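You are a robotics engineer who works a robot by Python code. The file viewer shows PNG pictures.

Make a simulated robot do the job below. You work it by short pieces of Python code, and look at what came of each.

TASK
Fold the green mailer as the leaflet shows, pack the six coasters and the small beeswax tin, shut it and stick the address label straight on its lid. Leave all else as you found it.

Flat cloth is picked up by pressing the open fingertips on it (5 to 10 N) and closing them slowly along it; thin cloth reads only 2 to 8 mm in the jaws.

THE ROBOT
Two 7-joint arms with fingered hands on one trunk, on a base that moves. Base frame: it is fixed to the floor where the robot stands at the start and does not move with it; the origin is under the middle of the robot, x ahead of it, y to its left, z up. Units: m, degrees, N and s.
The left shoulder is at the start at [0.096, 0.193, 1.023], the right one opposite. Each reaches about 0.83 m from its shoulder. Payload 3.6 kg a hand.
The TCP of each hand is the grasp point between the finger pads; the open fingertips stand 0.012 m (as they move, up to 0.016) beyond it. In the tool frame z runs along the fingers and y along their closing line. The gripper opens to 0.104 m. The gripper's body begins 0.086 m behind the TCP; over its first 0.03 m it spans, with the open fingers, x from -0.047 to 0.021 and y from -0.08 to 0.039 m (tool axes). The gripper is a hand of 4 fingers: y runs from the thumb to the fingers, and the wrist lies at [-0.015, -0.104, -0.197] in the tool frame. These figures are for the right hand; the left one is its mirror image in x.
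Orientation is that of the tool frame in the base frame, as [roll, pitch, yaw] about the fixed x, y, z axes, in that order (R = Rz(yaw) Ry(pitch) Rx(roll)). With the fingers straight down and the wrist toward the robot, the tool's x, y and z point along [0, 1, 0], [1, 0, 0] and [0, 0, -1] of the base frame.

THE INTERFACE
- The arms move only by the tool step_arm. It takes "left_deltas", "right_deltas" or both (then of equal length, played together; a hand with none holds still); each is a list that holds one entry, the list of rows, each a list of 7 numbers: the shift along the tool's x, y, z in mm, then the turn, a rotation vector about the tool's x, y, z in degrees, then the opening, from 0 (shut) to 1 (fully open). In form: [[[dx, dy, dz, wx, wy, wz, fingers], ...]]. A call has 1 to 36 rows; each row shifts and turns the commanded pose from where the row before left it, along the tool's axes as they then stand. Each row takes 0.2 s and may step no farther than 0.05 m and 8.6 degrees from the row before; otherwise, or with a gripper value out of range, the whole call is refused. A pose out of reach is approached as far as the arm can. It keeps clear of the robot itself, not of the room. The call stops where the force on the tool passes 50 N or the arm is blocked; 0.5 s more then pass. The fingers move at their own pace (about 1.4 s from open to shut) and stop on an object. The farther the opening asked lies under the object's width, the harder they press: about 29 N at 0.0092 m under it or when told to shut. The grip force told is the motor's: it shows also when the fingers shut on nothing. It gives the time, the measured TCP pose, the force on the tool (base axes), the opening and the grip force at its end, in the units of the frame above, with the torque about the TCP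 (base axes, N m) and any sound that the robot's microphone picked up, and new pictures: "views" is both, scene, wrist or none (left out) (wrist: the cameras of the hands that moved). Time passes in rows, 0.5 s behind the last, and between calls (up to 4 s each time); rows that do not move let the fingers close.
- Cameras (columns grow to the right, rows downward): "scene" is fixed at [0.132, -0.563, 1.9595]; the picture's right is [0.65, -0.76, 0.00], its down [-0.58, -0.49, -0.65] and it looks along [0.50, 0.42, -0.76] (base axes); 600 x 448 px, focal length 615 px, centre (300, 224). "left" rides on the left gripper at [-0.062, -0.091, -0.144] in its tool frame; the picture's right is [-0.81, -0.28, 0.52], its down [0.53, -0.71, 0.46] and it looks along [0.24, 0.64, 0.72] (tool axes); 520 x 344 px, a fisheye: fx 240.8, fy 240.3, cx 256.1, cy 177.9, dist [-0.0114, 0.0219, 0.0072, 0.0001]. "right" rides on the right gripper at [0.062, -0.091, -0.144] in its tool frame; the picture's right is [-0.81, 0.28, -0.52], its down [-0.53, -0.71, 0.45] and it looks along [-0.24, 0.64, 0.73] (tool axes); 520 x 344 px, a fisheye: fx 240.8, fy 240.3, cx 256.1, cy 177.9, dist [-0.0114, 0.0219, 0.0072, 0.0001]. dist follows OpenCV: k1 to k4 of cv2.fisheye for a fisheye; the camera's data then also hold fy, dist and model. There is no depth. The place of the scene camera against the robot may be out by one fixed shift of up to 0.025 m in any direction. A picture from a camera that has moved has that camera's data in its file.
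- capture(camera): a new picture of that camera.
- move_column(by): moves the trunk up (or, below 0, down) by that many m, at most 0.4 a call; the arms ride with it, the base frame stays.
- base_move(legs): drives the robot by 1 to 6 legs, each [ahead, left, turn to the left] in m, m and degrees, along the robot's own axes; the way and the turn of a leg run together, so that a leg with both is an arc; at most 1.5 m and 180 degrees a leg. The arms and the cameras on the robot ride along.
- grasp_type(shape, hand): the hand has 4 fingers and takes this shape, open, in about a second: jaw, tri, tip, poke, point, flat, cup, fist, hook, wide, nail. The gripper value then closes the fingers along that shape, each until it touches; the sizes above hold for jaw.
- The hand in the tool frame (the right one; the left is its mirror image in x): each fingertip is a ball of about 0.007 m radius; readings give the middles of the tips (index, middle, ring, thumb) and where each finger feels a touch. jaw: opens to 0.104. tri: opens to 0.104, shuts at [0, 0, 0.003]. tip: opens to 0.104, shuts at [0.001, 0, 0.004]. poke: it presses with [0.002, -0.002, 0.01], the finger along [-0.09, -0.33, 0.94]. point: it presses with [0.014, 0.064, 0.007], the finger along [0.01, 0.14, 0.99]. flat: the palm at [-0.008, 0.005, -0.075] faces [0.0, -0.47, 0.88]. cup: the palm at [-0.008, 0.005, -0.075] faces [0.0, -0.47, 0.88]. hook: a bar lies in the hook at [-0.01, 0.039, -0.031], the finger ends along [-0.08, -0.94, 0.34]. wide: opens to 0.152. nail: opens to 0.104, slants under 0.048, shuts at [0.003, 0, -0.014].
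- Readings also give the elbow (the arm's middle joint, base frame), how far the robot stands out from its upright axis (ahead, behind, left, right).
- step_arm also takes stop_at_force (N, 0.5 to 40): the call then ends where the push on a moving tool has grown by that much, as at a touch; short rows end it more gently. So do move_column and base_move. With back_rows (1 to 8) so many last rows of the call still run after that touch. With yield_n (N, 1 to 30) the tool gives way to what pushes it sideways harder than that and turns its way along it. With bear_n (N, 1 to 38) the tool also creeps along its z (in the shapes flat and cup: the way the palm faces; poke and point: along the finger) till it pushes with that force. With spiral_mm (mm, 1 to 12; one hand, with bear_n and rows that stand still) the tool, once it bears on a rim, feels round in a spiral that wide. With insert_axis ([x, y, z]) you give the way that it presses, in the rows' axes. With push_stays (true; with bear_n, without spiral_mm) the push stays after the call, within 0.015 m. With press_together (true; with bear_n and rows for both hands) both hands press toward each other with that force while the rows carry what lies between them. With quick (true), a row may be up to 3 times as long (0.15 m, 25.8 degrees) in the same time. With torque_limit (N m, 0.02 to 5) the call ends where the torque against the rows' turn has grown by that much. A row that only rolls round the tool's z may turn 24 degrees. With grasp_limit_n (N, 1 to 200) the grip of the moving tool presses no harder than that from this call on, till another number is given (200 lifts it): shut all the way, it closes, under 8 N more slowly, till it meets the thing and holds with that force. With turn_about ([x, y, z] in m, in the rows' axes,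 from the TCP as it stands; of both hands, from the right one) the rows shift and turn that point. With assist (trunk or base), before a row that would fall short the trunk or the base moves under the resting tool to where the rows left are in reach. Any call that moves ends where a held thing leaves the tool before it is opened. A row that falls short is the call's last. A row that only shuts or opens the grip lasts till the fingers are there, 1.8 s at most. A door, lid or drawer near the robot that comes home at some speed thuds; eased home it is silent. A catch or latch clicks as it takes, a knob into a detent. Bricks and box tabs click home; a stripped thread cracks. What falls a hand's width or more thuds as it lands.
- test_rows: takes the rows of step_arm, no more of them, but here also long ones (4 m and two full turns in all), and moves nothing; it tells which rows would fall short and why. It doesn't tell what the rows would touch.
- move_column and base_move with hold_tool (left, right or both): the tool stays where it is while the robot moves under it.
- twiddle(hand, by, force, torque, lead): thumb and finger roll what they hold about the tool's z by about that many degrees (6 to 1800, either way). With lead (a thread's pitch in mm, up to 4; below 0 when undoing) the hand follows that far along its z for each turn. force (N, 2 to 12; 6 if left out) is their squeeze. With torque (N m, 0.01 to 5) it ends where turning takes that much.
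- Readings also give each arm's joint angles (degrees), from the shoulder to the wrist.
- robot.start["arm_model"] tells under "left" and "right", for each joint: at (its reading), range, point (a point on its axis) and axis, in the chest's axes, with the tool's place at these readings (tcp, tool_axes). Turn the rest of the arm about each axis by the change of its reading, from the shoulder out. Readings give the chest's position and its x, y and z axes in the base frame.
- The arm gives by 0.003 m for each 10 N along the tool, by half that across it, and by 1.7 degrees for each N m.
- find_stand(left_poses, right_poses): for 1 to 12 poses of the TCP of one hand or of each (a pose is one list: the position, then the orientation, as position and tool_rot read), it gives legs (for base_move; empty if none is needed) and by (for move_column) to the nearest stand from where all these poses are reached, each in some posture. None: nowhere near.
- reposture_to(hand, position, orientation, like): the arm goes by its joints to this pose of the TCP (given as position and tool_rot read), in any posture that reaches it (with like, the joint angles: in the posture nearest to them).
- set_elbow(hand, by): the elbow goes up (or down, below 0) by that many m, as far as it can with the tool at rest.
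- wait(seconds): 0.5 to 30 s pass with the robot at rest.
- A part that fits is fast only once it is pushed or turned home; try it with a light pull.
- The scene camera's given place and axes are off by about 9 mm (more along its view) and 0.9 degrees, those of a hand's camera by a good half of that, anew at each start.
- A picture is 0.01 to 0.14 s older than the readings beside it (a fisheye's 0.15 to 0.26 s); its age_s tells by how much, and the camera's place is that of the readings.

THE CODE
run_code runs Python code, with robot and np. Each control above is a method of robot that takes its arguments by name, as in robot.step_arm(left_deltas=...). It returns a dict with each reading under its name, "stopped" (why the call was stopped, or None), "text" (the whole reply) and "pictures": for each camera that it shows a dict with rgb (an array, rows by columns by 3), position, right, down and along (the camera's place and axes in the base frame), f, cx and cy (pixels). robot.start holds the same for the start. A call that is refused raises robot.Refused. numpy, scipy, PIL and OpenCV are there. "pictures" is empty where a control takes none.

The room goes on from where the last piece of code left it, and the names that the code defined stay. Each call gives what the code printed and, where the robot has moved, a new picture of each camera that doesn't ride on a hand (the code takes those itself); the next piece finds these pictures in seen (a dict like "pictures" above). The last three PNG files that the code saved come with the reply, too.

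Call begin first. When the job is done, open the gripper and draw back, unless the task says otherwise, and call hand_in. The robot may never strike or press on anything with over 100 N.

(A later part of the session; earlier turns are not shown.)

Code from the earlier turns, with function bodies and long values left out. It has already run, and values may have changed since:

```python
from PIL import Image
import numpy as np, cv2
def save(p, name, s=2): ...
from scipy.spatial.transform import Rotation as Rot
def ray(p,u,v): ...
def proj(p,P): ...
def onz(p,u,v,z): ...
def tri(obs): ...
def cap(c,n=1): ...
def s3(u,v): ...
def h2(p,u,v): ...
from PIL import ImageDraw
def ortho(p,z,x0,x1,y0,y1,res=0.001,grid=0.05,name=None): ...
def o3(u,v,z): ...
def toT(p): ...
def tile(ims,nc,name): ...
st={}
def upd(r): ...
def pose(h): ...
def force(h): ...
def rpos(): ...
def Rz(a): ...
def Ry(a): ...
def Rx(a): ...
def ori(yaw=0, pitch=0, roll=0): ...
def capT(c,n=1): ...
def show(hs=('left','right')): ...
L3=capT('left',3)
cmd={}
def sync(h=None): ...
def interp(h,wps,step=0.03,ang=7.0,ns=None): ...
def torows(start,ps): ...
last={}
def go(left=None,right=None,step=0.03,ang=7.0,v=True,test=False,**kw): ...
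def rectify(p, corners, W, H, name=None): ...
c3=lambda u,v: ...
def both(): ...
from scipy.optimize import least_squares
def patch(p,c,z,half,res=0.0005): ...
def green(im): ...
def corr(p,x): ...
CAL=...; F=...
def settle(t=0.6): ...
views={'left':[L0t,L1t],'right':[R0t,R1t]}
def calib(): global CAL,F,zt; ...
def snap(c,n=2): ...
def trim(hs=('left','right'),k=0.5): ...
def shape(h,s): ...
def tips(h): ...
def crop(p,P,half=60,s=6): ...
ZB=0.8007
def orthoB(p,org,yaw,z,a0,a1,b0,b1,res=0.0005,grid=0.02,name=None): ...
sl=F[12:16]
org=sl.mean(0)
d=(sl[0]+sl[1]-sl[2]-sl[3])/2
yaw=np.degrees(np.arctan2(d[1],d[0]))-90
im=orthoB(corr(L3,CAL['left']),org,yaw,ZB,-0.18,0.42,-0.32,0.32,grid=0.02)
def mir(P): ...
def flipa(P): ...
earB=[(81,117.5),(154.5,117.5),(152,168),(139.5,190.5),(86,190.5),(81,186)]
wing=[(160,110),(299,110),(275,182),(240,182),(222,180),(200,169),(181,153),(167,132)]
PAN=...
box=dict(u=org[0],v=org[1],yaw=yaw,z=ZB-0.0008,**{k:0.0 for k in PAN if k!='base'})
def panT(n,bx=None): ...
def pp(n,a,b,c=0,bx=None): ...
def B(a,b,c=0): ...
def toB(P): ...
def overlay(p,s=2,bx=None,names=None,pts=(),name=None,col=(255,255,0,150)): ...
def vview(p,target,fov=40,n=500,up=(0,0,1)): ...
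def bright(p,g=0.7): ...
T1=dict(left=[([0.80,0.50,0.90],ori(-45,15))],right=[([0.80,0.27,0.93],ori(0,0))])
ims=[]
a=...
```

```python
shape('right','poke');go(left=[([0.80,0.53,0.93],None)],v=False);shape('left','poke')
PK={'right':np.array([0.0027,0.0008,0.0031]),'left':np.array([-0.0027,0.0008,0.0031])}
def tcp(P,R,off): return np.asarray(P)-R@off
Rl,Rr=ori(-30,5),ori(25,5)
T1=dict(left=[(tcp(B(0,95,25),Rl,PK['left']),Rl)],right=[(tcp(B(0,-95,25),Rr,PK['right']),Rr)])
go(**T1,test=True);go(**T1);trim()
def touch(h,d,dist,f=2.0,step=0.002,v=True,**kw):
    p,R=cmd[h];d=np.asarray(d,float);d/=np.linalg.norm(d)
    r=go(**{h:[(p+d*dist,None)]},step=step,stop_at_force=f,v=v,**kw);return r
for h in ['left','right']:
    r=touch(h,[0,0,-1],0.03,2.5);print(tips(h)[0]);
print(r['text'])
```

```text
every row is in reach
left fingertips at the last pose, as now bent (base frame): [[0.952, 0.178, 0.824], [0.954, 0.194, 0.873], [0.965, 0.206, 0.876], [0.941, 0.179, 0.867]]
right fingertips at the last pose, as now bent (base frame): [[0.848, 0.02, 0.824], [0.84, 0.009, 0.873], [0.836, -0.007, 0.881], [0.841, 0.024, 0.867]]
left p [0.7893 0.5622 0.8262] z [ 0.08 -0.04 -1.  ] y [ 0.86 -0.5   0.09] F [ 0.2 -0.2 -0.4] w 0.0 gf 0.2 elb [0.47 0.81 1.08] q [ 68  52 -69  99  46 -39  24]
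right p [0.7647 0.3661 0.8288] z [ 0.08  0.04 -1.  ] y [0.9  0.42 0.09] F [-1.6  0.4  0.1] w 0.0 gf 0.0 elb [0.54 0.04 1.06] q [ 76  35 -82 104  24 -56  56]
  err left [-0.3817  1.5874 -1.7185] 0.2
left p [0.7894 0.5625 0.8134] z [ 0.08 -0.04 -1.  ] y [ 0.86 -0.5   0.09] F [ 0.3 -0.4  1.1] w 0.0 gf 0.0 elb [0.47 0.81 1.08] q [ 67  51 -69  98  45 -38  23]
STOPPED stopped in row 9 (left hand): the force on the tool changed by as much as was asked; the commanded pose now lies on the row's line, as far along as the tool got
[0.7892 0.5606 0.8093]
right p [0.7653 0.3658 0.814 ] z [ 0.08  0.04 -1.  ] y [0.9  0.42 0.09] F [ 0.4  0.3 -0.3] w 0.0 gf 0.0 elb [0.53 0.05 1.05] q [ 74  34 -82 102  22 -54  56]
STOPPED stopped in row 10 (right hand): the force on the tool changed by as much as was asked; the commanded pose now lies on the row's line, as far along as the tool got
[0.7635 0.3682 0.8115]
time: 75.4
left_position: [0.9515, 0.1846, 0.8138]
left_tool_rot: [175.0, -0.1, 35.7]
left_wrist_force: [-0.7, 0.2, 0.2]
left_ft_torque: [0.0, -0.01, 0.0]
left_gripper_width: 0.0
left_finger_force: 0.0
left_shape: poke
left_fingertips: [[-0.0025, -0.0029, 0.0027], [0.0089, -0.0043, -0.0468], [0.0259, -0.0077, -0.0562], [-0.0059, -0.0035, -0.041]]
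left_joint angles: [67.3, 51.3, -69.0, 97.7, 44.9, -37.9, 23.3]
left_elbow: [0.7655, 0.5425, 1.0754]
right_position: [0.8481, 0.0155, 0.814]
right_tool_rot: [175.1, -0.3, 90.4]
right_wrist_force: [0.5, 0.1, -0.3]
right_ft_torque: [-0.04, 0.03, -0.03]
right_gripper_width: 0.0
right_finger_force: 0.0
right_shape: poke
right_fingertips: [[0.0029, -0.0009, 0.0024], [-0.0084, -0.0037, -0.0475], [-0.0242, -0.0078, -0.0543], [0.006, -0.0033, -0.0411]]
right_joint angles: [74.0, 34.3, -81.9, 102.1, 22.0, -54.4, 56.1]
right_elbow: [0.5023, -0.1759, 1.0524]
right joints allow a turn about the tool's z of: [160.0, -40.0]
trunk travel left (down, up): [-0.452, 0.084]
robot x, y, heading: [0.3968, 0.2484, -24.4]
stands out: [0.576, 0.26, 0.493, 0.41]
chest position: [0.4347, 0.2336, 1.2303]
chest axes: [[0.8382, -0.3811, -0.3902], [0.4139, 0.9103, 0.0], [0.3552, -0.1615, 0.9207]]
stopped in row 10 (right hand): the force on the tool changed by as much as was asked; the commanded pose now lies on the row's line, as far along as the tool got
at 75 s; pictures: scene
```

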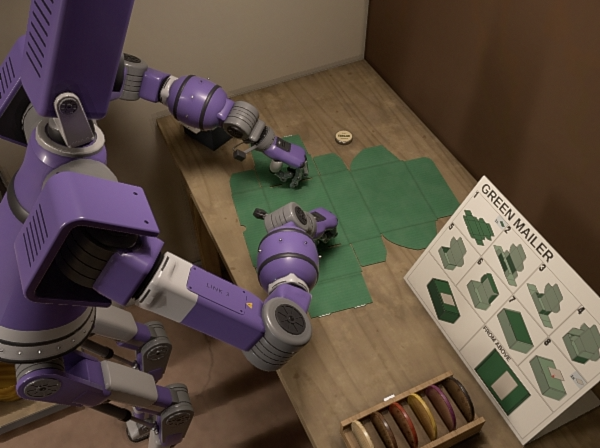

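```python
def rel(h,d): return [(cmd[h][0]+np.asarray(d,float),None)]
def touchtxt():
    return [l for l in last['r']['text'].split('\n') if 'touch' in l or 'sound' in l or 'feel' in l or 'hear' in l]
sync()
for i in range(6):
    go(left=rel('left',[0,0,-0.001])+[(None,None,None,3)],right=rel('right',[0,0,-0.001])+[(None,None,None,3)],v=False)
    print(i,[(round(cmd[h][0][2],4),round(pose(h)[0][2],4),force(h).round(1),st[h+'_fingertips'][0]) for h in('left','right')],touchtxt())
    if min(force('left')[2],force('right')[2])>5: break
```

```text
0 [(np.float64(0.8128), np.float64(0.8134), array([1.2, 0.2, 1. ]), [-0.0021, 0.0013, 0.0026]), (np.float64(0.813), np.float64(0.8139), array([-0.3, -0.6,  4.3]), [0.0027, -0.0003, 0.0025])] ['left_touch: [[-0.0055, 0.0037, 0.0108], -, -, -]', 'right_touch: [[0.0049, 0.004, 0.0118], -, -, -]']
1 [(np.float64(0.8118), np.float64(0.8132), array([-0.6, -1.1,  3.4]), [-0.0019, -0.0002, 0.0033]), (np.float64(0.812), np.float64(0.8138), array([-1.2, -1.1,  3.6]), [0.0027, -0.0003, 0.0025])] ['left_touch: [[-0.0046, 0.0043, 0.0112], -, -, -]', 'right_touch: [[0.0056, 0.0034, 0.0113], -, -, -]']
2 [(np.float64(0.8108), np.float64(0.8128), array([1.5, 0.8, 3.3]), [-0.001, -0.0008, 0.0025]), (np.float64(0.811), np.float64(0.8135), array([-0.3, -0.5,  6.2]), [0.0014, -0.0014, 0.003])] ['left_touch: [[-0.0046, 0.0033, 0.0104], -, -, -]', 'right_touch: [[0.0051, 0.0027, 0.0101], -, -, -]']
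3 [(np.float64(0.8098), np.float64(0.8128), array([-0.3, -0.3,  5. ]), [-0.001, -0.0008, 0.0025]), (np.float64(0.81), np.float64(0.8136), array([-1.1, -1.7,  7.4]), [0.0019, -0.0008, 0.0034])] ['left_touch: [[-0.0049, 0.0035, 0.0094], -, -, -]', 'right_touch: [[0.0044, 0.0042, 0.0095], -, -, -]']
4 [(np.float64(0.8088), np.float64(0.8131), array([-2.5,  3. ,  7.7]), [-0.0024, 0.0001, 0.0027]), (np.float64(0.809), np.float64(0.814), array([-3.3, -2.8, 10.2]), [0.0019, -0.0008, 0.0034])] ['left_touch: [[-0.0053, 0.0038, 0.0093], -, -, -]', 'right_touch: [[0.0056, 0.0047, 0.0107], -, -, -]']
at 81 s; pictures: scene
```

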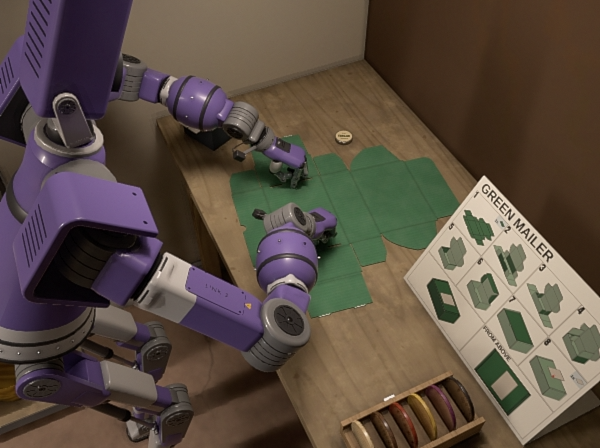

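```python
def dragto(u,v,yaw,hs=('left','right'),n=10):
    c0=np.array([box['u'],box['v'],0]);W={h:[] for h in hs}
    for k in range(1,n+1):
        t=k/n;R=Rz((yaw-box['yaw'])*t);c=c0+(np.array([u,v,0])-c0)*t
        for h in hs: W[h].append((c+R@(cmd[h][0]-c0),R@cmd[h][1]))
    go(**W);box.update(u=u,v=v,yaw=yaw)
def look(n=2,cams=('left','right','scene'),ov=True,s=2,g=0.8):
    global PIC
    settle();PIC={c:snap(c,n) for c in cams}
    for c in cams:
        p=bright(PIC[c],g)
        if c=='scene':
            p=vview(p,B(40,0,40),34,500,);p=p
        overlay(p,s,names=None if ov else [],name=c+'.png',col=(255,255,0,110))
    return PIC
box['z']=0.801
dragto(0.745,0.44,-4.5)
look();
```

```text
left p [0.7543 0.5393 0.8127] z [ 0.09 -0.04 -1.  ] y [ 0.89 -0.45  0.09] F [2.1 0.5 5.2] w 0.0 gf 0.1 elb [0.46 0.81 1.06] q [ 60  51 -65 107  31 -44  36]
right p [0.7389 0.345  0.8141] z [ 0.08  0.05 -1.  ] y [0.88 0.47 0.1 ] F [2.3 2.  8.7] w 0.0 gf 0.1 elb [0.51 0.02 1.06] q [ 72  40 -82 108  22 -51  54]
  err left [ 2.1004 -0.2206  3.9   ] 0.5
  err right [-0.6781  3.2964  5.1   ] 0.7
at 84 s; pictures: scene, left.png, right.png, scene.png
```

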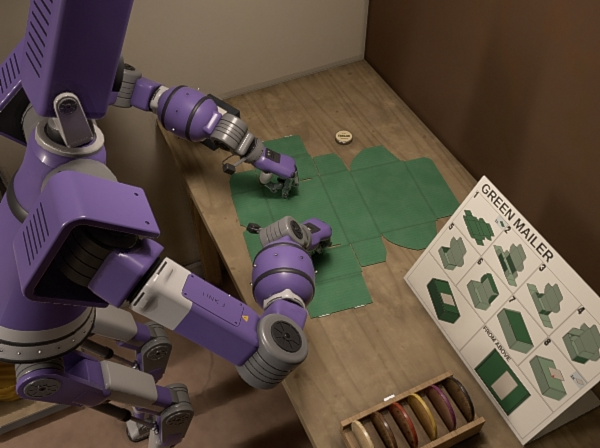

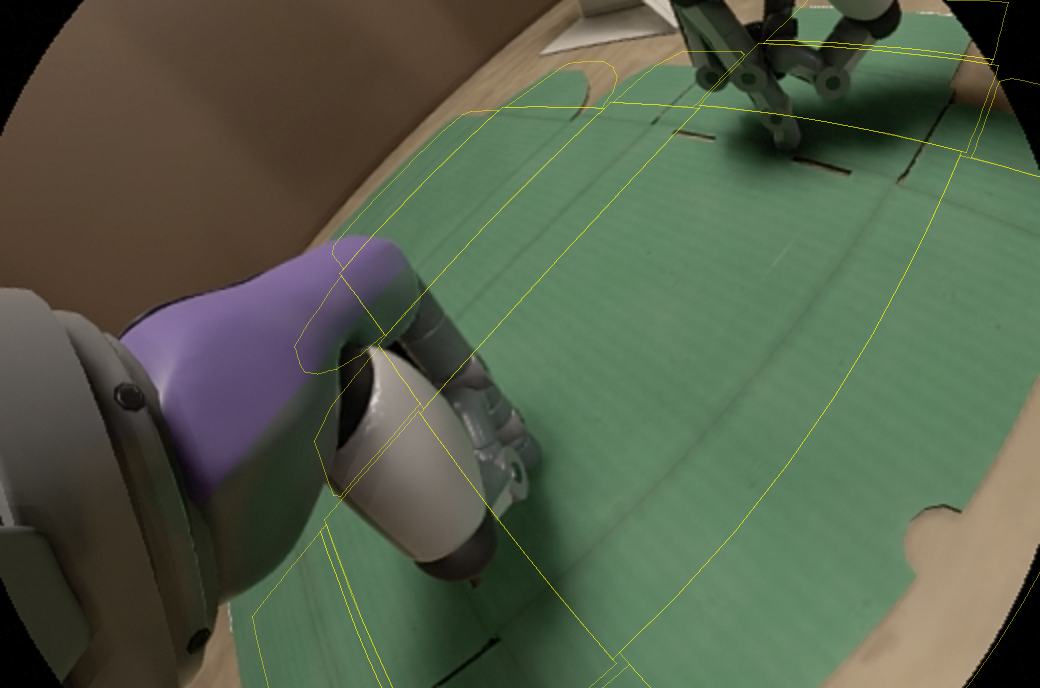

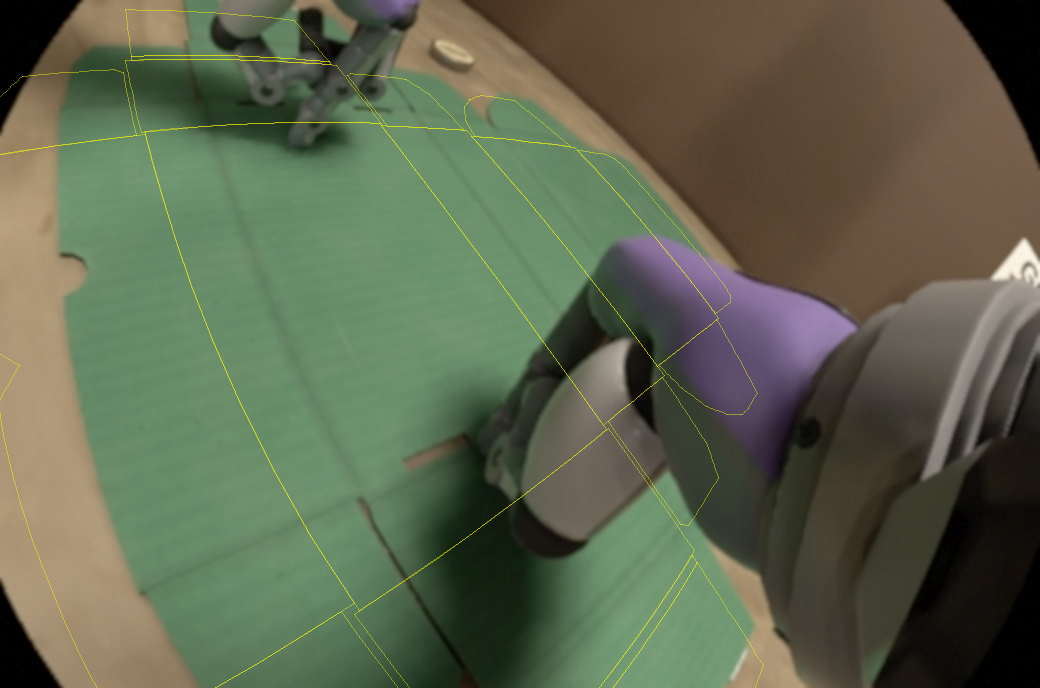

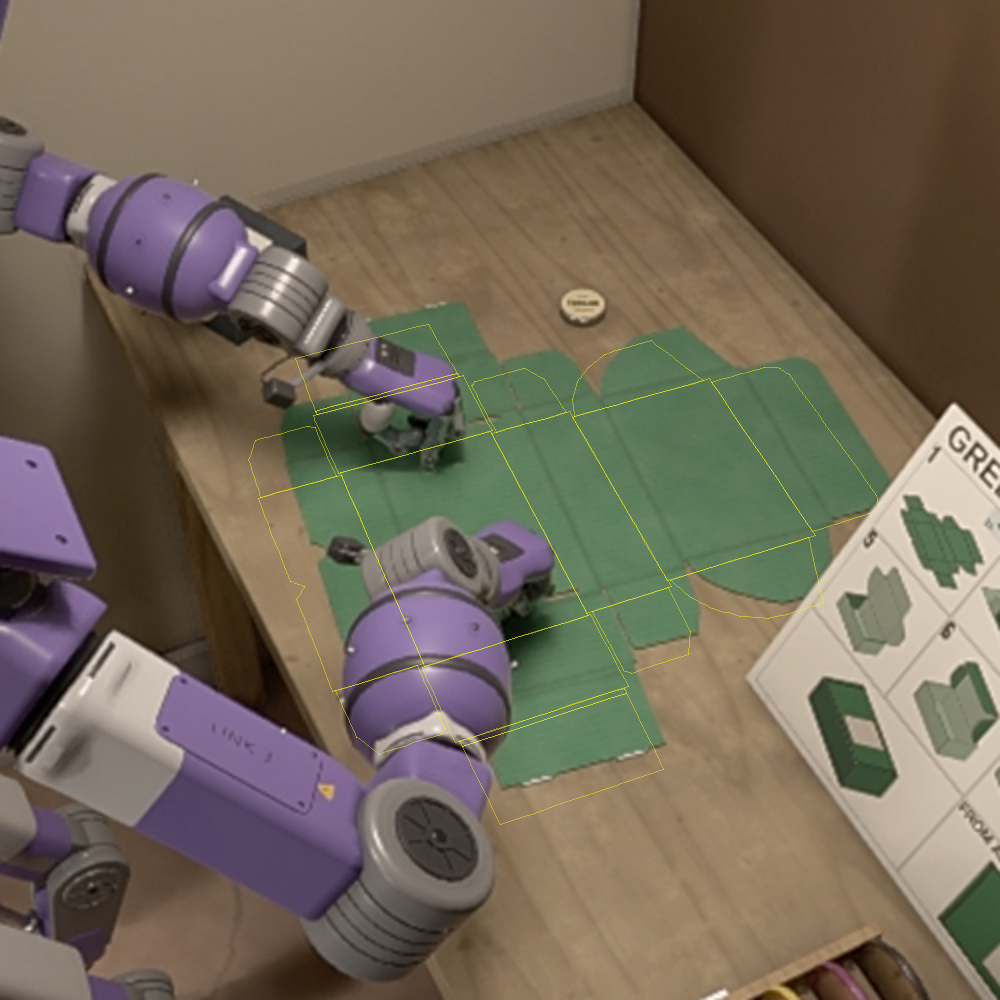

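```python
box.update(u=org[0],v=org[1],yaw=yaw)
go(left=rel('left',[0,0,0.04]),right=rel('right',[0,0,0.04]),v=False);trim()
shape('left','jaw');shape('right','jaw')
Rl,Rr=ori(-25,0),ori(10,0)
T1=dict(left=[(B(20,100,25),Rl)],right=[(B(20,-100,25),Rr)])
go(**T1);trim()
for h in ['left','right']:
    r=touch(h,[0,0,-1],0.03,2.5,v=False)
def press(fs,tol=1.0,k=0.0005,n=6):
    for i in range(n):
        W={}
        for h,f in fs.items():
            e=f-force(h)[2]
            if abs(e)>tol: W[h]=rel(h,[0,0,-np.clip(e*k,-0.003,0.003)])+[(None,None,None,3)]
        if not W: break
        go(**W,v=False)
    print({h:(force(h).round(1),round(pose(h)[0][2],4),round(cmd[h][0][2],4)) for h in fs},touchtxt())
press({'left':6,'right':6})
dragto(0.76,0.452,-6.0,n=6)
look(cams=('left','scene'));
```

```text
left p [0.8098 0.5596 0.8264] z [ 0. -0. -1.] y [ 0.91 -0.42  0.  ] F [-0.5 -0.4  0.6] w 0.0958 gf 0.1 elb [0.5  0.79 1.07] q [ 70  47 -67  94  47 -48  24]
right p [0.7822 0.3614 0.8255] z [-0. -0. -1.] y [ 0.98  0.18 -0.  ] F [-0.1 -0.3  0.2] w 0.096 gf 0.0 elb [0.55 0.08 1.05] q [ 76  28 -79  98  24 -68  64]
{'left': (array([-2.2,  0.7,  5.5]), np.float64(0.8122), np.float64(0.81)), 'right': (array([-1.7, -0. ,  5.2]), np.float64(0.8151), np.float64(0.8106))} ['left_touch: [-, [0.0093, 0.0605, 0.0122], -, -]', 'right_touch: [-, [-0.0087, 0.0621, 0.0114], -, -]']
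left p [0.7933 0.5479 0.8124] z [ 0.02 -0.01 -1.  ] y [ 0.92 -0.39  0.02] F [ 1.4 -0.2  4.6] w 0.0957 gf 0.0 elb [0.49 0.79 1.06] q [ 66  46 -66  97  39 -48  31]
right p [0.7703 0.3518 0.8135] z [ 0.01 -0.   -1.  ] y [0.98 0.21 0.01] F [1.6 1.  3.9] w 0.0965 gf 0.0 elb [0.54 0.06 1.05] q [ 73  31 -79 100  22 -66  64]
  err left [ 1.9766 -0.8174  2.4   ] 0.9
  err right [1.3933 0.3161 2.95  ] 0.8
at 98 s; pictures: scene, left.png, scene.png
```

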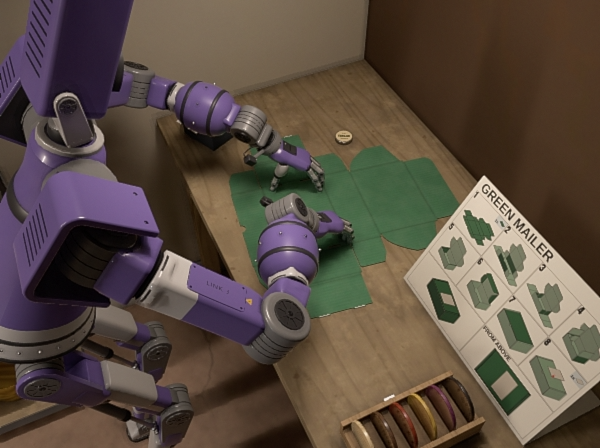

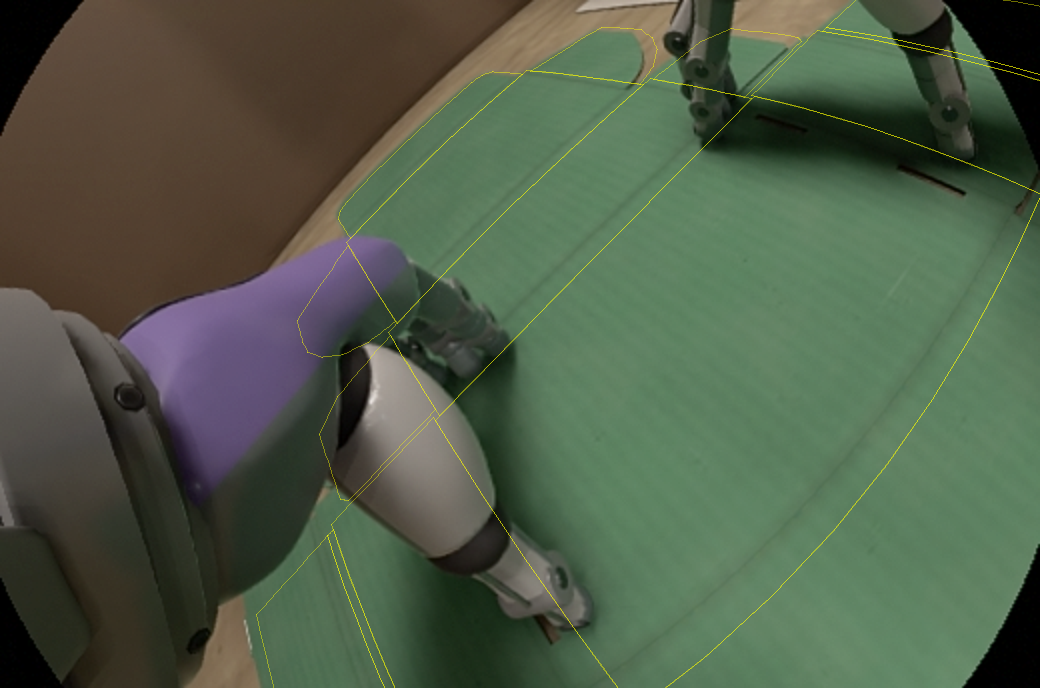

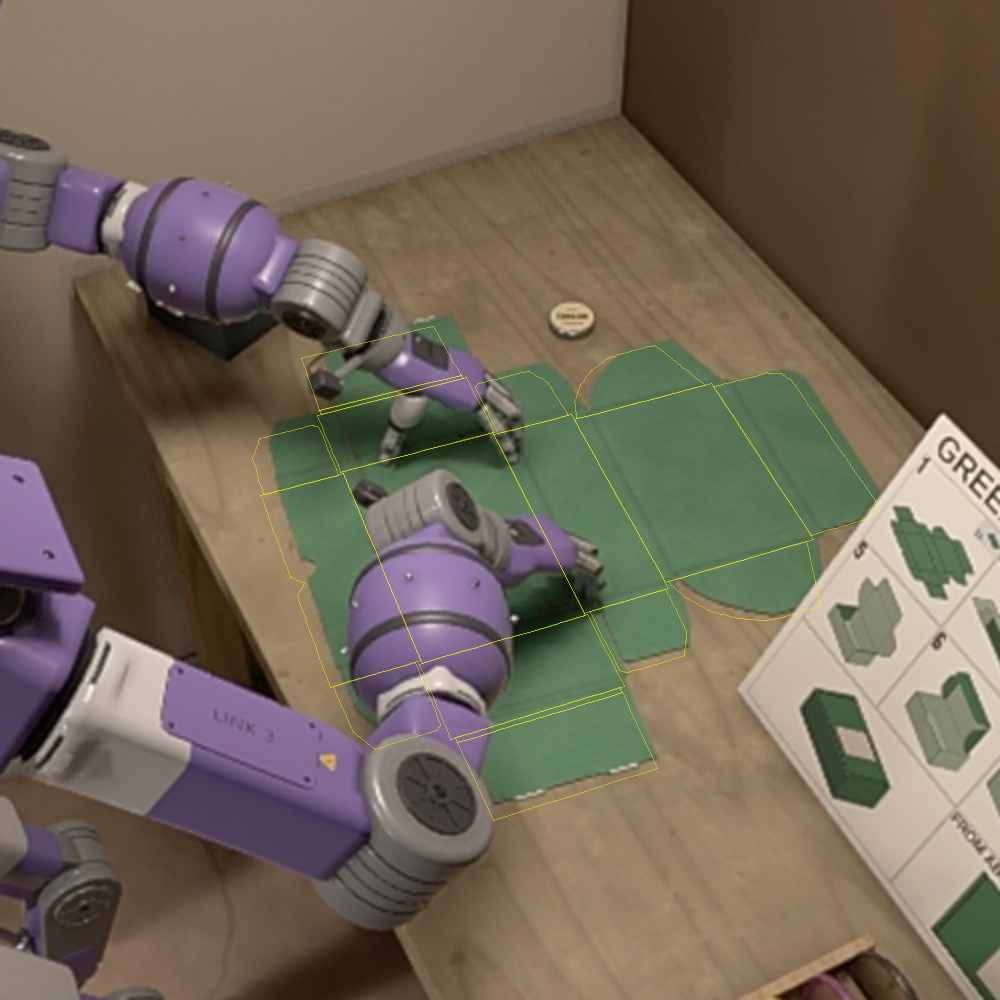

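```python
box.update(u=org[0],v=org[1],yaw=yaw)
go(left=rel('left',[0,0,0.05]),right=rel('right',[0,0,0.05]),v=False);trim()
shape('left','flat');shape('right','flat')
FL={'right':np.array([-0.0117,0.1062,-0.0192]),'left':np.array([0.0117,0.1062,-0.0192])}
Rl,Rr=ori(-25,8),ori(10,8)
T1=dict(left=[(tcp(B(125,85,30),Rl,FL['left']),Rl)],right=[(tcp(B(125,-85,30),Rr,FL['right']),Rr)])
go(**T1,test=True)
go(**T1);trim()
for h in ['left','right']:
    r=touch(h,[0,0,-1],0.035,2.5,v=False)
press({'left':4,'right':4})
dragto(0.76,0.452,-6.0,n=6)
look(cams=('left','scene'));
```

```text
every row is in reach
left fingertips at the last pose, as now bent (base frame): [[1.025, 0.097, 0.834], [1.049, 0.104, 0.83], [1.059, 0.124, 0.834], [0.975, 0.11, 0.851]]
right fingertips at the last pose, as now bent (base frame): [[0.954, -0.013, 0.832], [0.959, -0.037, 0.831], [0.941, -0.054, 0.829], [0.92, 0.033, 0.851]]
left p [0.8141 0.5636 0.796 ] z [ 0.13 -0.06 -0.99] y [ 0.9  -0.42  0.14] F [1.4 0.4 0.2] w 0.096 gf 0.2 elb [0.48 0.79 1.05] q [ 62  47 -64  92  38 -35  26]
right p [0.7846 0.3575 0.7999] z [ 0.14  0.03 -0.99] y [0.97 0.17 0.14] F [ 0.4 -0.1 -0.9] w 0.0 gf 0.1 elb [0.53 0.07 1.03] q [ 69  30 -79  98   9 -62  70]
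  err right [-1.1407  1.2262  2.6933] 0.2
{'left': (array([-0.4, -1.2,  2.8]), np.float64(0.7715), np.float64(0.7699)), 'right': (array([-0.1, -0.4,  4.3]), np.float64(0.7728), np.float64(0.7689))} ['left_touch: [-, [0.0108, 0.1054, -0.0155], -, -]', 'right_touch: [-, [-0.0113, 0.1063, -0.0152], -, -]']
left p [0.7962 0.5542 0.7718] z [ 0.15 -0.07 -0.99] y [ 0.91 -0.39  0.16] F [1.1 0.8 4.5] w 0.096 gf 0.1 elb [0.46 0.79 1.04] q [ 56  45 -62  93  28 -34  34]
right p [0.7736 0.3477 0.7712] z [ 0.15  0.03 -0.99] y [0.97 0.2  0.15] F [1.3 1.3 4.3] w 0.0962 gf 0.1 elb [0.51 0.06 1.02] q [ 65  32 -79  97   5 -57  70]
  err left [1.0702 2.232  1.9   ] 0.8
  err right [2.5728 2.0832 2.25  ] 0.5
at 121 s; pictures: scene, left.png, scene.png
```

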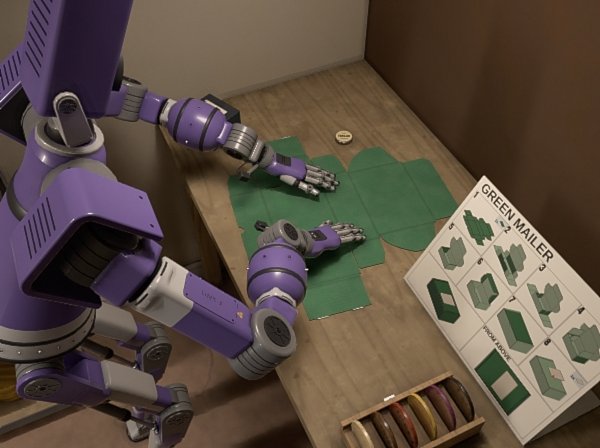

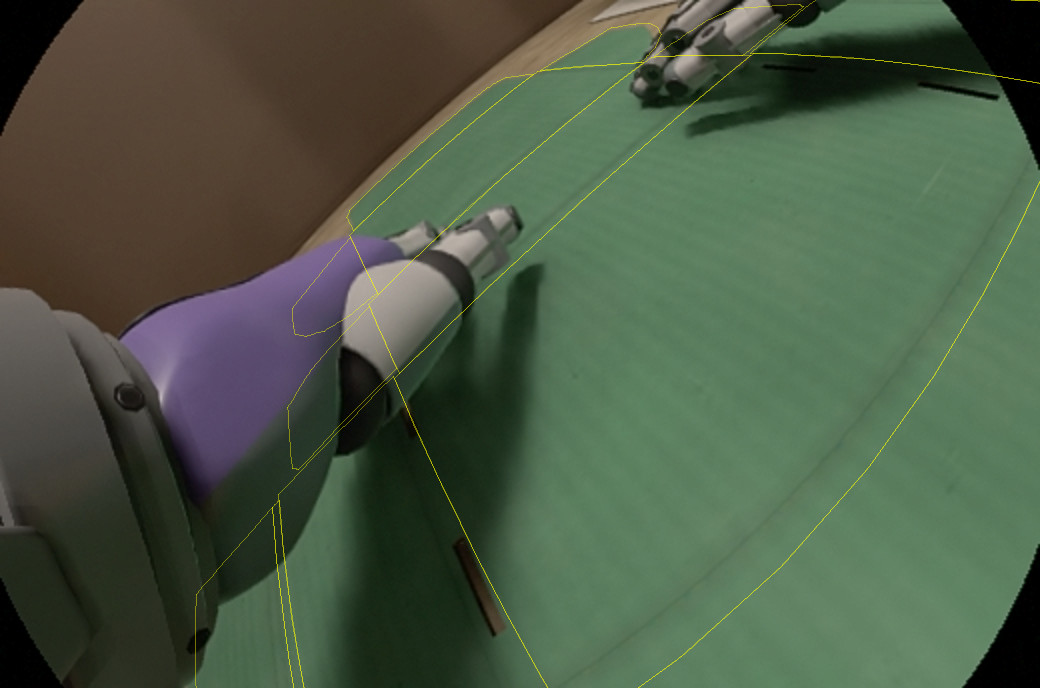

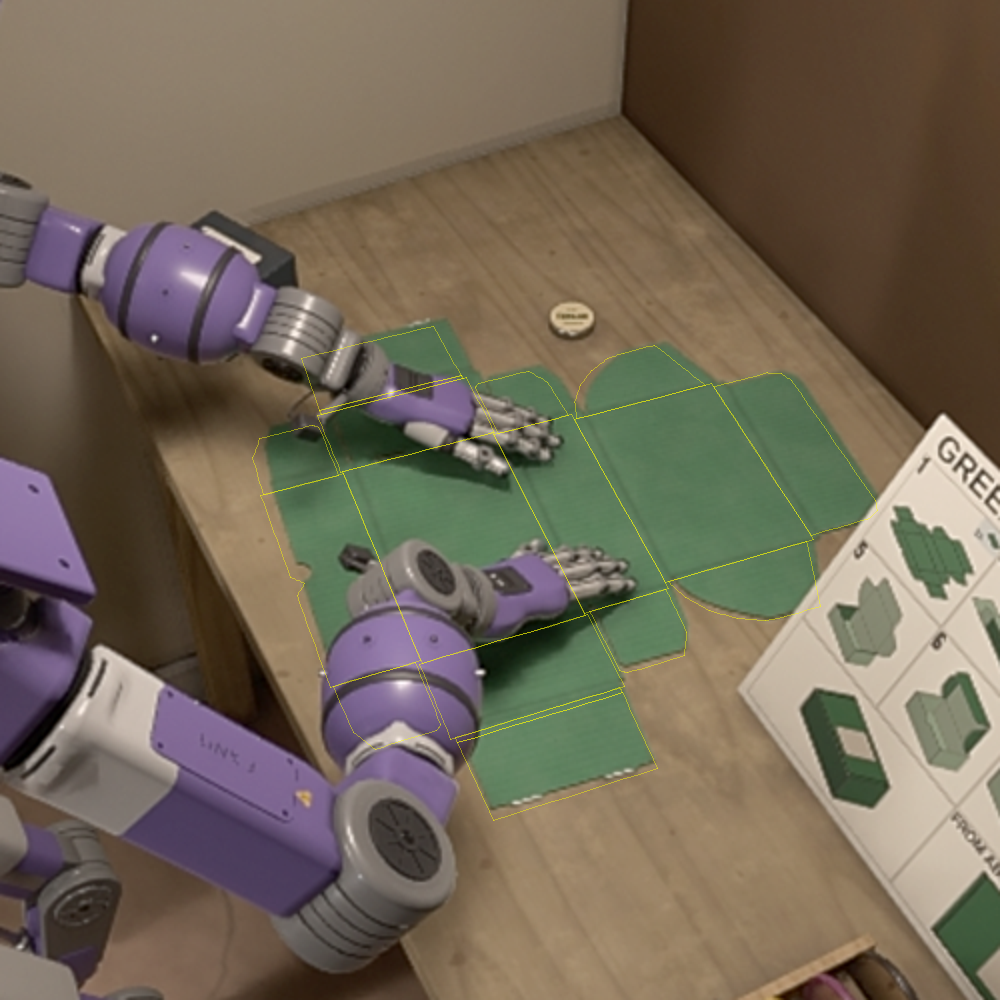

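```python
from scipy.ndimage import map_coordinates, gaussian_filter
from matplotlib.path import Path as MPath
```

```text
Traceback (most recent call last):
  File "code24", line 3, in <module>
    from matplotlib.path import Path as MPath
ModuleNotFoundError: No module named 'matplotlib'
at 121 s; pictures: none, as the robot has not moved
```

```python
from scipy.ndimage import map_coordinates, gaussian_filter
def inpoly(poly,Q):
    poly=np.asarray(poly,float);x,y=Q[:,0],Q[:,1];ins=np.zeros(len(Q),bool)
    for (x1,y1),(x2,y2) in zip(poly,np.roll(poly,-1,0)):
        if y1==y2: continue
        ins^=((y1>y)!=(y2>y))&(x<(x2-x1)*(y-y1)/(y2-y1)+x1)
    return ins
SAMP={}
for n,(par,h,poly) in PAN.items():
    poly=np.array(poly,float);L=[]
    for A,Bq in zip(poly,np.roll(poly,-1,0)):
        l=np.linalg.norm(Bq-A)
        if l<16: continue
        t=(Bq-A)/l;m=max(1,int(l/14))
        for k in range(m): L.append([*(A+(Bq-A)*(k+.5)/m),*t])
    SAMP[n]=np.array(L)
def hits(o,P,bx,skip=None,margin=0.003):
    # does the segment/ray from o toward P hit a panel; returns nearest distance
    d=P-o;d/=np.linalg.norm(d,axis=1)[:,None];best=np.full(len(P),9.)
    for n in PAN:
        if n==skip: continue
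        T=panT(n,bx);ol=(o-T[:3,3])@T[:3,:3];dl=d@T[:3,:3]
        t=-ol[2]/np.where(abs(dl[:,2])<1e-6,1e-6,dl[:,2]);Q=(ol+dl*t[:,None])[:,:2]*1000
        ok=(t>0)&inpoly(PAN[n][2],Q);best=np.where(ok&(t<best),t,best)
    return best
def fit(pics,keys,rng=(10,5,3),lum=False,v=True,names=None):
    pics=list(pics.values()) if isinstance(pics,dict) else pics
    G=[gaussian_filter(green(p['rgb'].astype(float)),0.7) for p in pics]
    LU=[gaussian_filter(np.log(p['rgb'][...,1]+8.),0.7) for p in pics]
    sc=np.array([0.001 if k in('u','v','z') else 1.0 for k in keys])
    for R_ in rng:
        O=[]
        for ip,p in enumerate(pics):
            H_,W_=G[ip].shape;RR=R_*(0.6 if p.get('model')!='fisheye' else 1)
            for n in (names or PAN):
                S=SAMP[n]
                if not len(S): continue
                T=panT(n);Ql=np.c_[S[:,:2]/1000,np.zeros(len(S))];P=Ql@T[:3,:3].T+T[:3,3];tg=np.c_[S[:,2:],np.zeros(len(S))]@T[:3,:3].T
                uv=proj(p,P);t2=proj(p,P+tg*0.001)-uv;t2/=np.linalg.norm(t2,axis=1)[:,None]+1e-9;nr=np.c_[-t2[:,1],t2[:,0]]
                dist=np.linalg.norm(P-p['position'],axis=1)
                vis=(hits(p['position'],P,box,n)>dist-0.004)&(uv[:,0]>4)&(uv[:,0]<W_-5)&(uv[:,1]>4)&(uv[:,1]<H_-5)&((P-p['position'])@p['along']>0.02)
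                if not vis.any(): continue
                idx=np.where(vis)[0]
                side=[]
                for sg in(-1,1):
                    D=np.array([ray(p,*(uv[i]+sg*2.5*nr[i]))[1] for i in idx]);side.append(hits(p['position'],p['position']+D,box))
                for m,i in enumerate(idx):
                    a,b=side[0][m]<8,side[1][m]<8
                    ts=np.arange(-RR-2,RR+2.01,0.25);xy=uv[i]+ts[:,None]*nr[i]
                    g=map_coordinates(G[ip],xy.T[::-1],order=1,mode='nearest');l=map_coordinates(LU[ip],xy.T[::-1],order=1,mode='nearest')
                    if a!=b:
                        sg=1 if a else -1;dg=(g[:-12]-g[12:])*sg;k=np.argmax(dg);gi,go_=(g[k],g[k+12]) if a else (g[k+12],g[k])
                        if gi>0.08 and go_<-0.03 and 0<k<len(dg)-1: O.append((ip,n,Ql[i],xy[k+6],nr[i],1.0))
                    elif a and b and lum and abs(side[0][m]-side[1][m])>0.015:
                        dg=abs(l[:-8]-l[8:]);k=np.argmax(dg)
                        if dg[k]>0.08 and min(g[k],g[k+8])>0.06 and 0<k<len(dg)-1: O.append((ip,n,Ql[i],xy[k+4],nr[i],0.5))
        grp={}
        for o in O: grp.setdefault((o[0],o[1]),[]).append(o)
        grp={k:[np.array([o[j] for o in g_]) for j in(2,3,4,5)] for k,g_ in grp.items()}
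        x0=np.array([box[k] for k in keys])
        def res(x):
            bx=dict(box);bx.update(zip(keys,x0+x*sc));out=[]
            for (ip,n),(Ql,xy,nr,w) in grp.items():
                T=panT(n,bx);out.append(((proj(pics[ip],Ql@T[:3,:3].T+T[:3,3])-xy)*nr).sum(1)*w)
            return np.concatenate(out+[x*0.05])
        s=least_squares(res,np.zeros(len(keys)),loss='cauchy',f_scale=max(0.8,R_/5),max_nfev=25)
        box.update(zip(keys,map(float,x0+s.x*sc)))
    if v:
        cnt={}
        for o in O: cnt[o[1]]=cnt.get(o[1],0)+1
        print('fit',{k:round(box[k],4 if k in'uvz' else 1) for k in keys},'n',len(O),'med',np.median(abs(s.fun[:-len(keys)])).round(2),{k:cnt.get(k,0) for k in keys if k in PAN})
box.update(u=0.77,v=0.46,yaw=-7.5)
fit(PIC,['u','v','yaw'])
b0=dict(box)
dragto(box['u']-0.03,box['v']-0.02,box['yaw']+3,n=10)
settle();PIC={c:snap(c) for c in('left','right','scene')}
box.update(u=(b0['u']+box['u'])/2,v=(b0['v']+box['v'])/2,yaw=(b0['yaw']+box['yaw'])/2)
fit(PIC,['u','v','yaw'],rng=(25,14,6,3))
look(cams=('scene',));
```

```text
fit {'u': 0.7696, 'v': 0.4604, 'yaw': -7.6} n 135 med 0.46 {}
left p [0.7632 0.5335 0.7724] z [ 0.15 -0.05 -0.99] y [ 0.93 -0.34  0.16] F [1.4 1.5 3. ] w 0.096 gf 0.0 elb [0.44 0.79 1.02] q [ 49  45 -58 102  17 -42  43]
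right p [0.7473 0.3274 0.772 ] z [ 0.15  0.04 -0.99] y [0.95 0.26 0.16] F [1.1 1.2 4.6] w 0.0962 gf 0.0 elb [0.49 0.03 1.03] q [ 63  38 -79 104   4 -55  69]
  err left [2.8838 0.3753 2.5   ] 0.7
  err right [0.325  1.5436 3.05  ] 0.6
fit {'u': 0.7592, 'v': 0.4549, 'yaw': -7.4} n 170 med 0.27 {}
at 125 s; pictures: scene, scene.png
```

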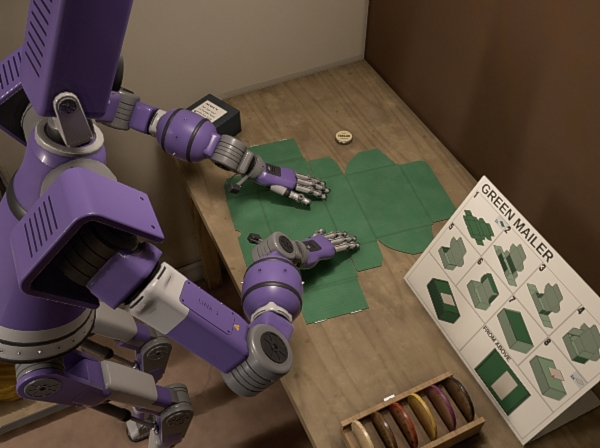

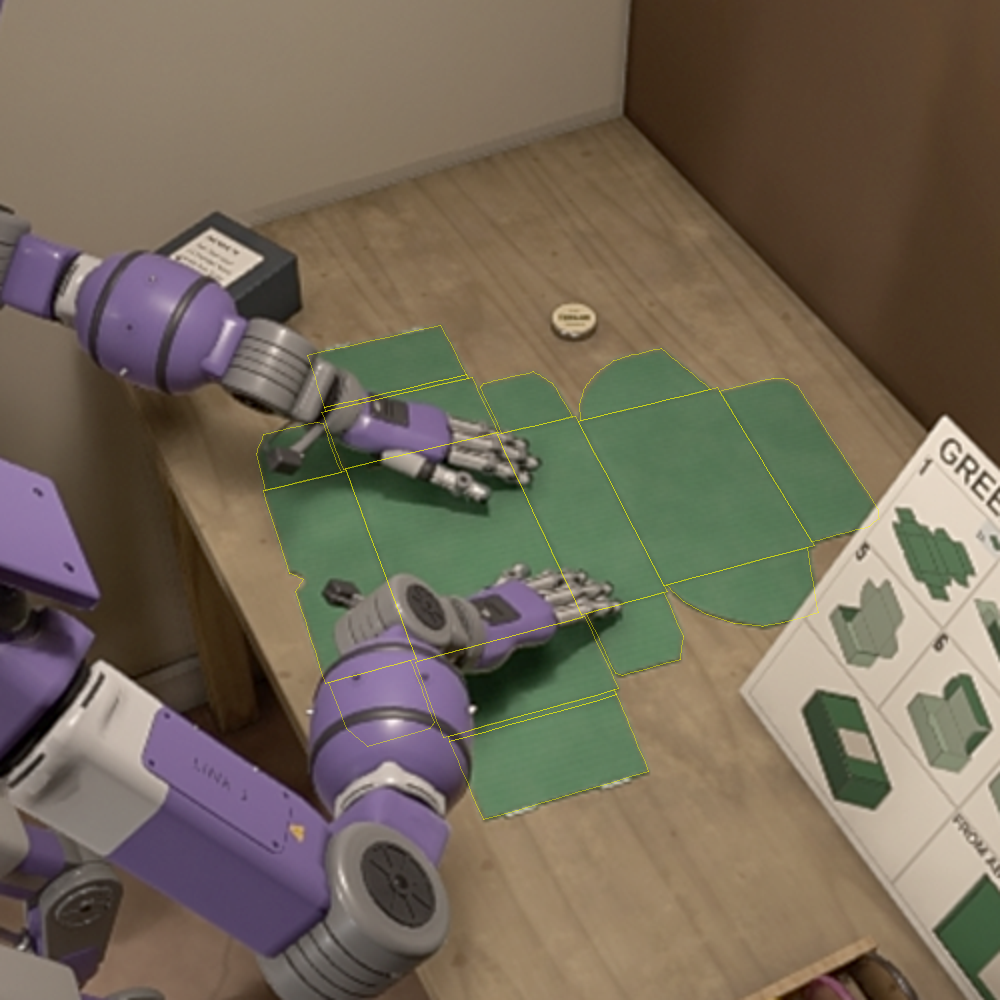

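```python
go(left=rel('left',[0,0,0.08]),right=rel('right',[0,0,0.08]),v=False);trim()
shape('left','poke');shape('right','nail')
go(right=[(None,None,0.6)],v=False);print(st['right_fingertips'],st['right_gripper_width'])
def oriB(yaw=0,pitch=0,roll=0): return ori(yaw+box['yaw'],pitch,roll)
TB=np.array([-0.0004,-0.0385,-0.0038])
Rl=oriB(-55,0);Rr=oriB(25,35)
T1=dict(left=[(tcp(B(45,70,30),Rl,PK['left']),Rl)],right=[(tcp(B(-178,-50,35),Rr,TB),Rr)])
go(**T1,test=True)
```

```text
[[0.0, 0.0383, -0.0032], [-0.009, -0.0042, -0.0477], [-0.0251, -0.0066, -0.055], [0.0008, -0.0388, -0.0038]] 0.0623
every row is in reach
left fingertips at the last pose, as now bent (base frame): [[0.955, 0.135, 0.83], [0.967, 0.14, 0.88], [0.983, 0.144, 0.888], [0.952, 0.138, 0.874]]
right fingertips at the last pose, as now bent (base frame): [[0.765, 0.144, 0.879], [0.705, 0.142, 0.892], [0.696, 0.127, 0.896], [0.702, 0.151, 0.836]]
at 129 s; pictures: scene
```

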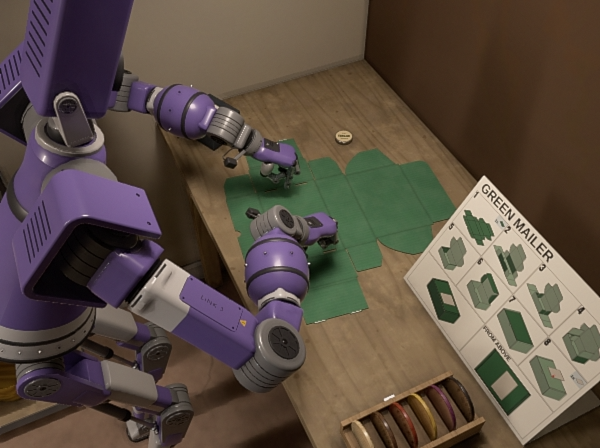

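```python
go(right=T1['right']);trim(['right'])
Rl2=oriB(-35,25)
T2=dict(left=[(tcp(B(-20,60,25),Rl2,PK['left']),Rl2)])
r=go(**T2,test=True)
go(**T2);trim(['left'])
def zoom(P,fov=20,cams=('left','right'),n=4,ov=False,name='z.png',g=0.65,size=750,pts=()):
    global PIC
    settle();PIC={c:snap(c,n) for c in cams}
    tile([overlay(bright(vview(PIC[c],P,fov if c!='scene' else fov/2.5,size),g),1,names=None if ov else [],pts=pts,col=(255,255,0,110)) for c in cams],len(cams),name)
zoom(tips('right')[3],25,pts=[tips('right')[3]]);save(PIC['left'],'left.png')
```

```text
right p [0.6083 0.4386 0.8551] z [ 0.55  0.17 -0.82] y [0.78 0.25 0.57] F [ 0.1  0.2 -0.1] w 0.0622 gf 0.1 elb [0.43 0.08 0.96] q [ 47  29 -92 124 -47 -79  81]
every row is in reach
left fingertips at the last pose, as now bent (base frame): [[0.894, 0.161, 0.825], [0.896, 0.188, 0.869], [0.908, 0.2, 0.875], [0.883, 0.179, 0.863]]
left p [0.7481 0.5226 0.8271] z [ 0.32 -0.28 -0.9 ] y [ 0.67 -0.61  0.43] F [ 0.5 -0.1 -0.1] w 0.0 gf 0.1 elb [0.42 0.83 1.06] q [ 54  57 -66 105  31 -11  25]
  err left [ 0.6118  2.1985 -1.3715] 0.4
at 132 s; pictures: scene, z.png, left.png
```

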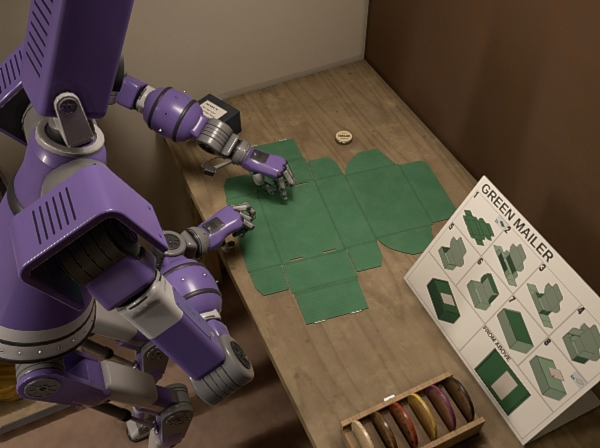

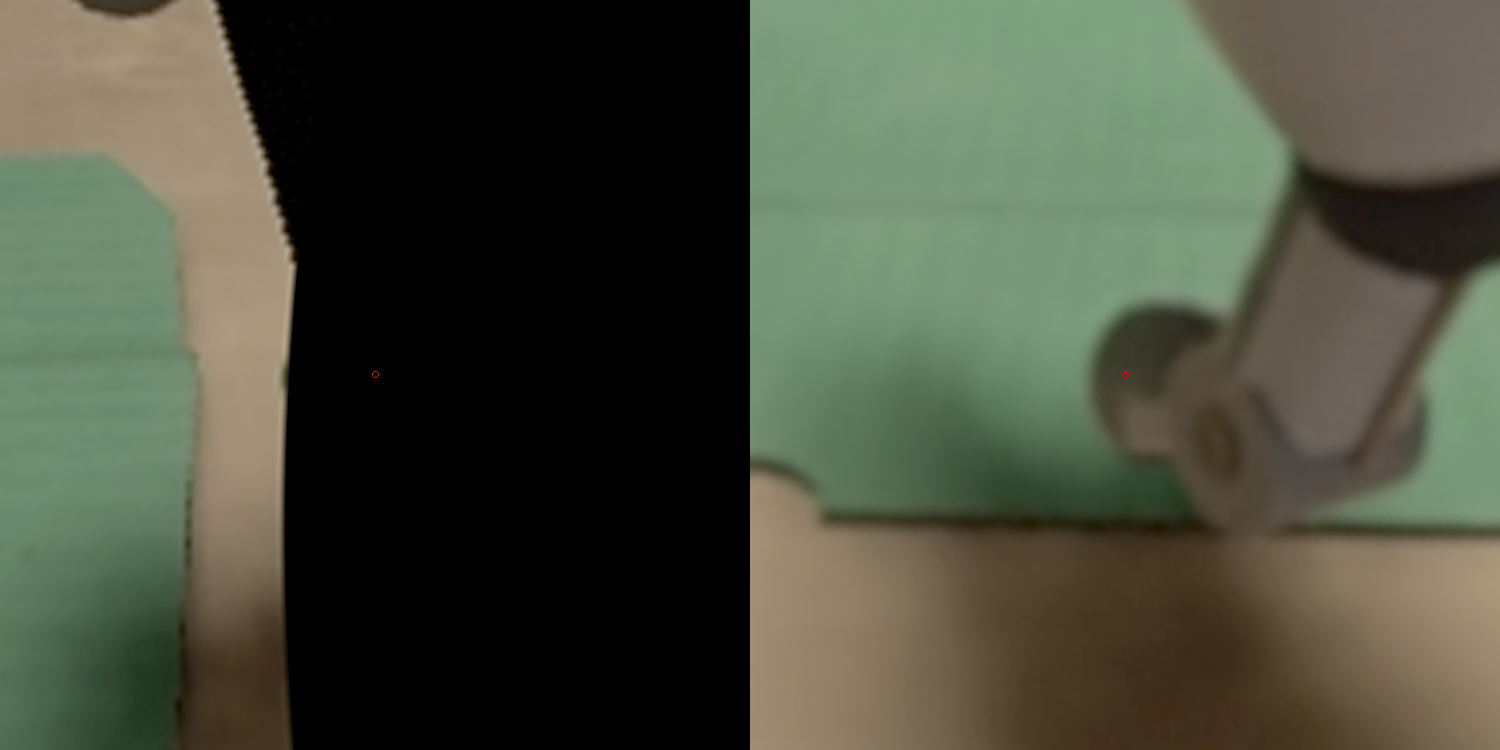

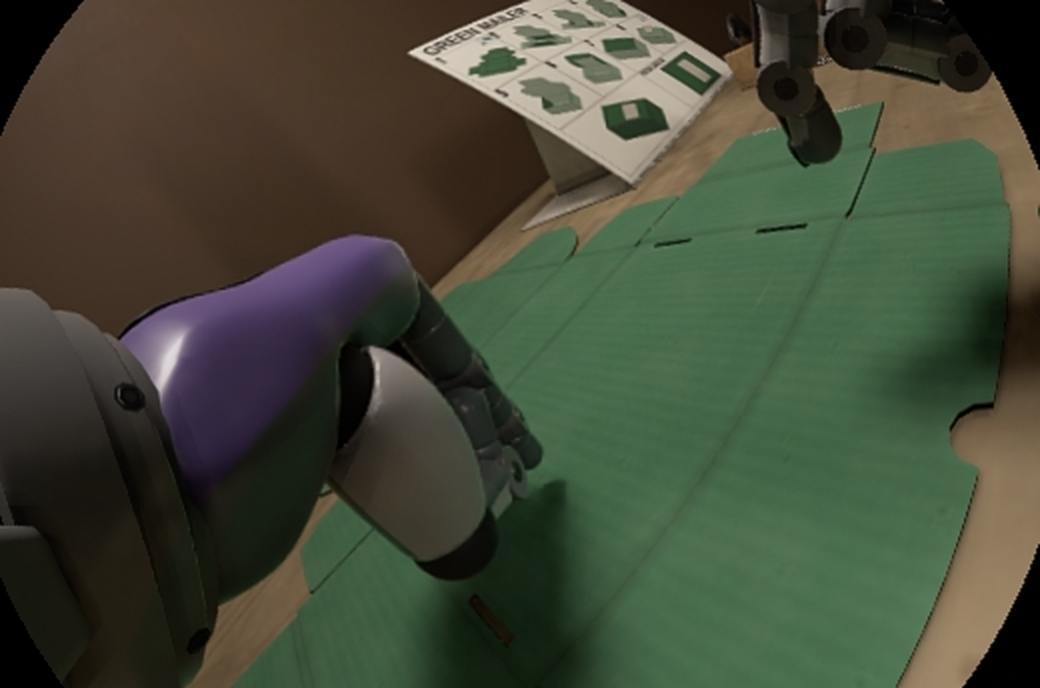

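```python
Rl2=oriB(-58,15)
T2=dict(left=[(tcp(B(25,70,22),Rl2,PK['left']),Rl2)])
r=go(**T2,test=True)
go(**T2);trim(['left'])
touch('left',[0,0,-1],0.03,2.5,v=False);press({'left':10})
touch('right',[0,0,-1],0.04,2.0);press({'right':2.5},tol=0.8)
print(st['right_fingertips'],toB(tips('right')[3]))
zoom(tips('right')[3],25,pts=[tips('right')[3]]);save(PIC['left'],'left.png')
```

```text
every row is in reach
left fingertips at the last pose, as now bent (base frame): [[0.937, 0.145, 0.823], [0.949, 0.162, 0.87], [0.965, 0.167, 0.877], [0.934, 0.159, 0.864]]
left p [0.795  0.522  0.8249] z [ 0.11 -0.23 -0.97] y [ 0.4  -0.88  0.26] F [-0.6  0.2 -0.4] w 0.0 gf 0.0 elb [0.58 0.75 1.21] q [ 114   36 -144   80   38   25   46]
  err left [ 0.1829 -1.6663 -0.8873] 0.3
{'left': (array([-0.5,  1.5,  9.3]), np.float64(0.8127), np.float64(0.8062))} ['left_touch: [[-0.0047, 0.0036, 0.0113], -, -, -]']
right p [0.61   0.4375 0.8277] z [ 0.54  0.17 -0.82] y [0.78 0.25 0.57] F [-1.1  0.5  0. ] w 0.062 gf 0.1 elb [0.42 0.08 0.96] q [ 46  28 -92 119 -50 -75  85]
STOPPED stopped in row 17 (right hand): the force on the tool changed by as much as was asked; the commanded pose now lies on the row's line, as far along as the tool got
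{'right': (array([-0.9,  0.3,  2.8]), np.float64(0.8275), np.float64(0.8264))} ['left_touch: [[-0.0019, 0.0012, 0.0097], -, -, -]', 'right_touch: [-, -, -, [-0.004, -0.0392, 0.0054]]']
[[0.0, 0.0383, -0.0032], [-0.009, -0.0042, -0.0477], [-0.0251, -0.0066, -0.055], [0.0007, -0.0385, -0.0036]] [-177.041   -50.0486    7.4825]
at 144 s; pictures: scene, z.png, left.png
```

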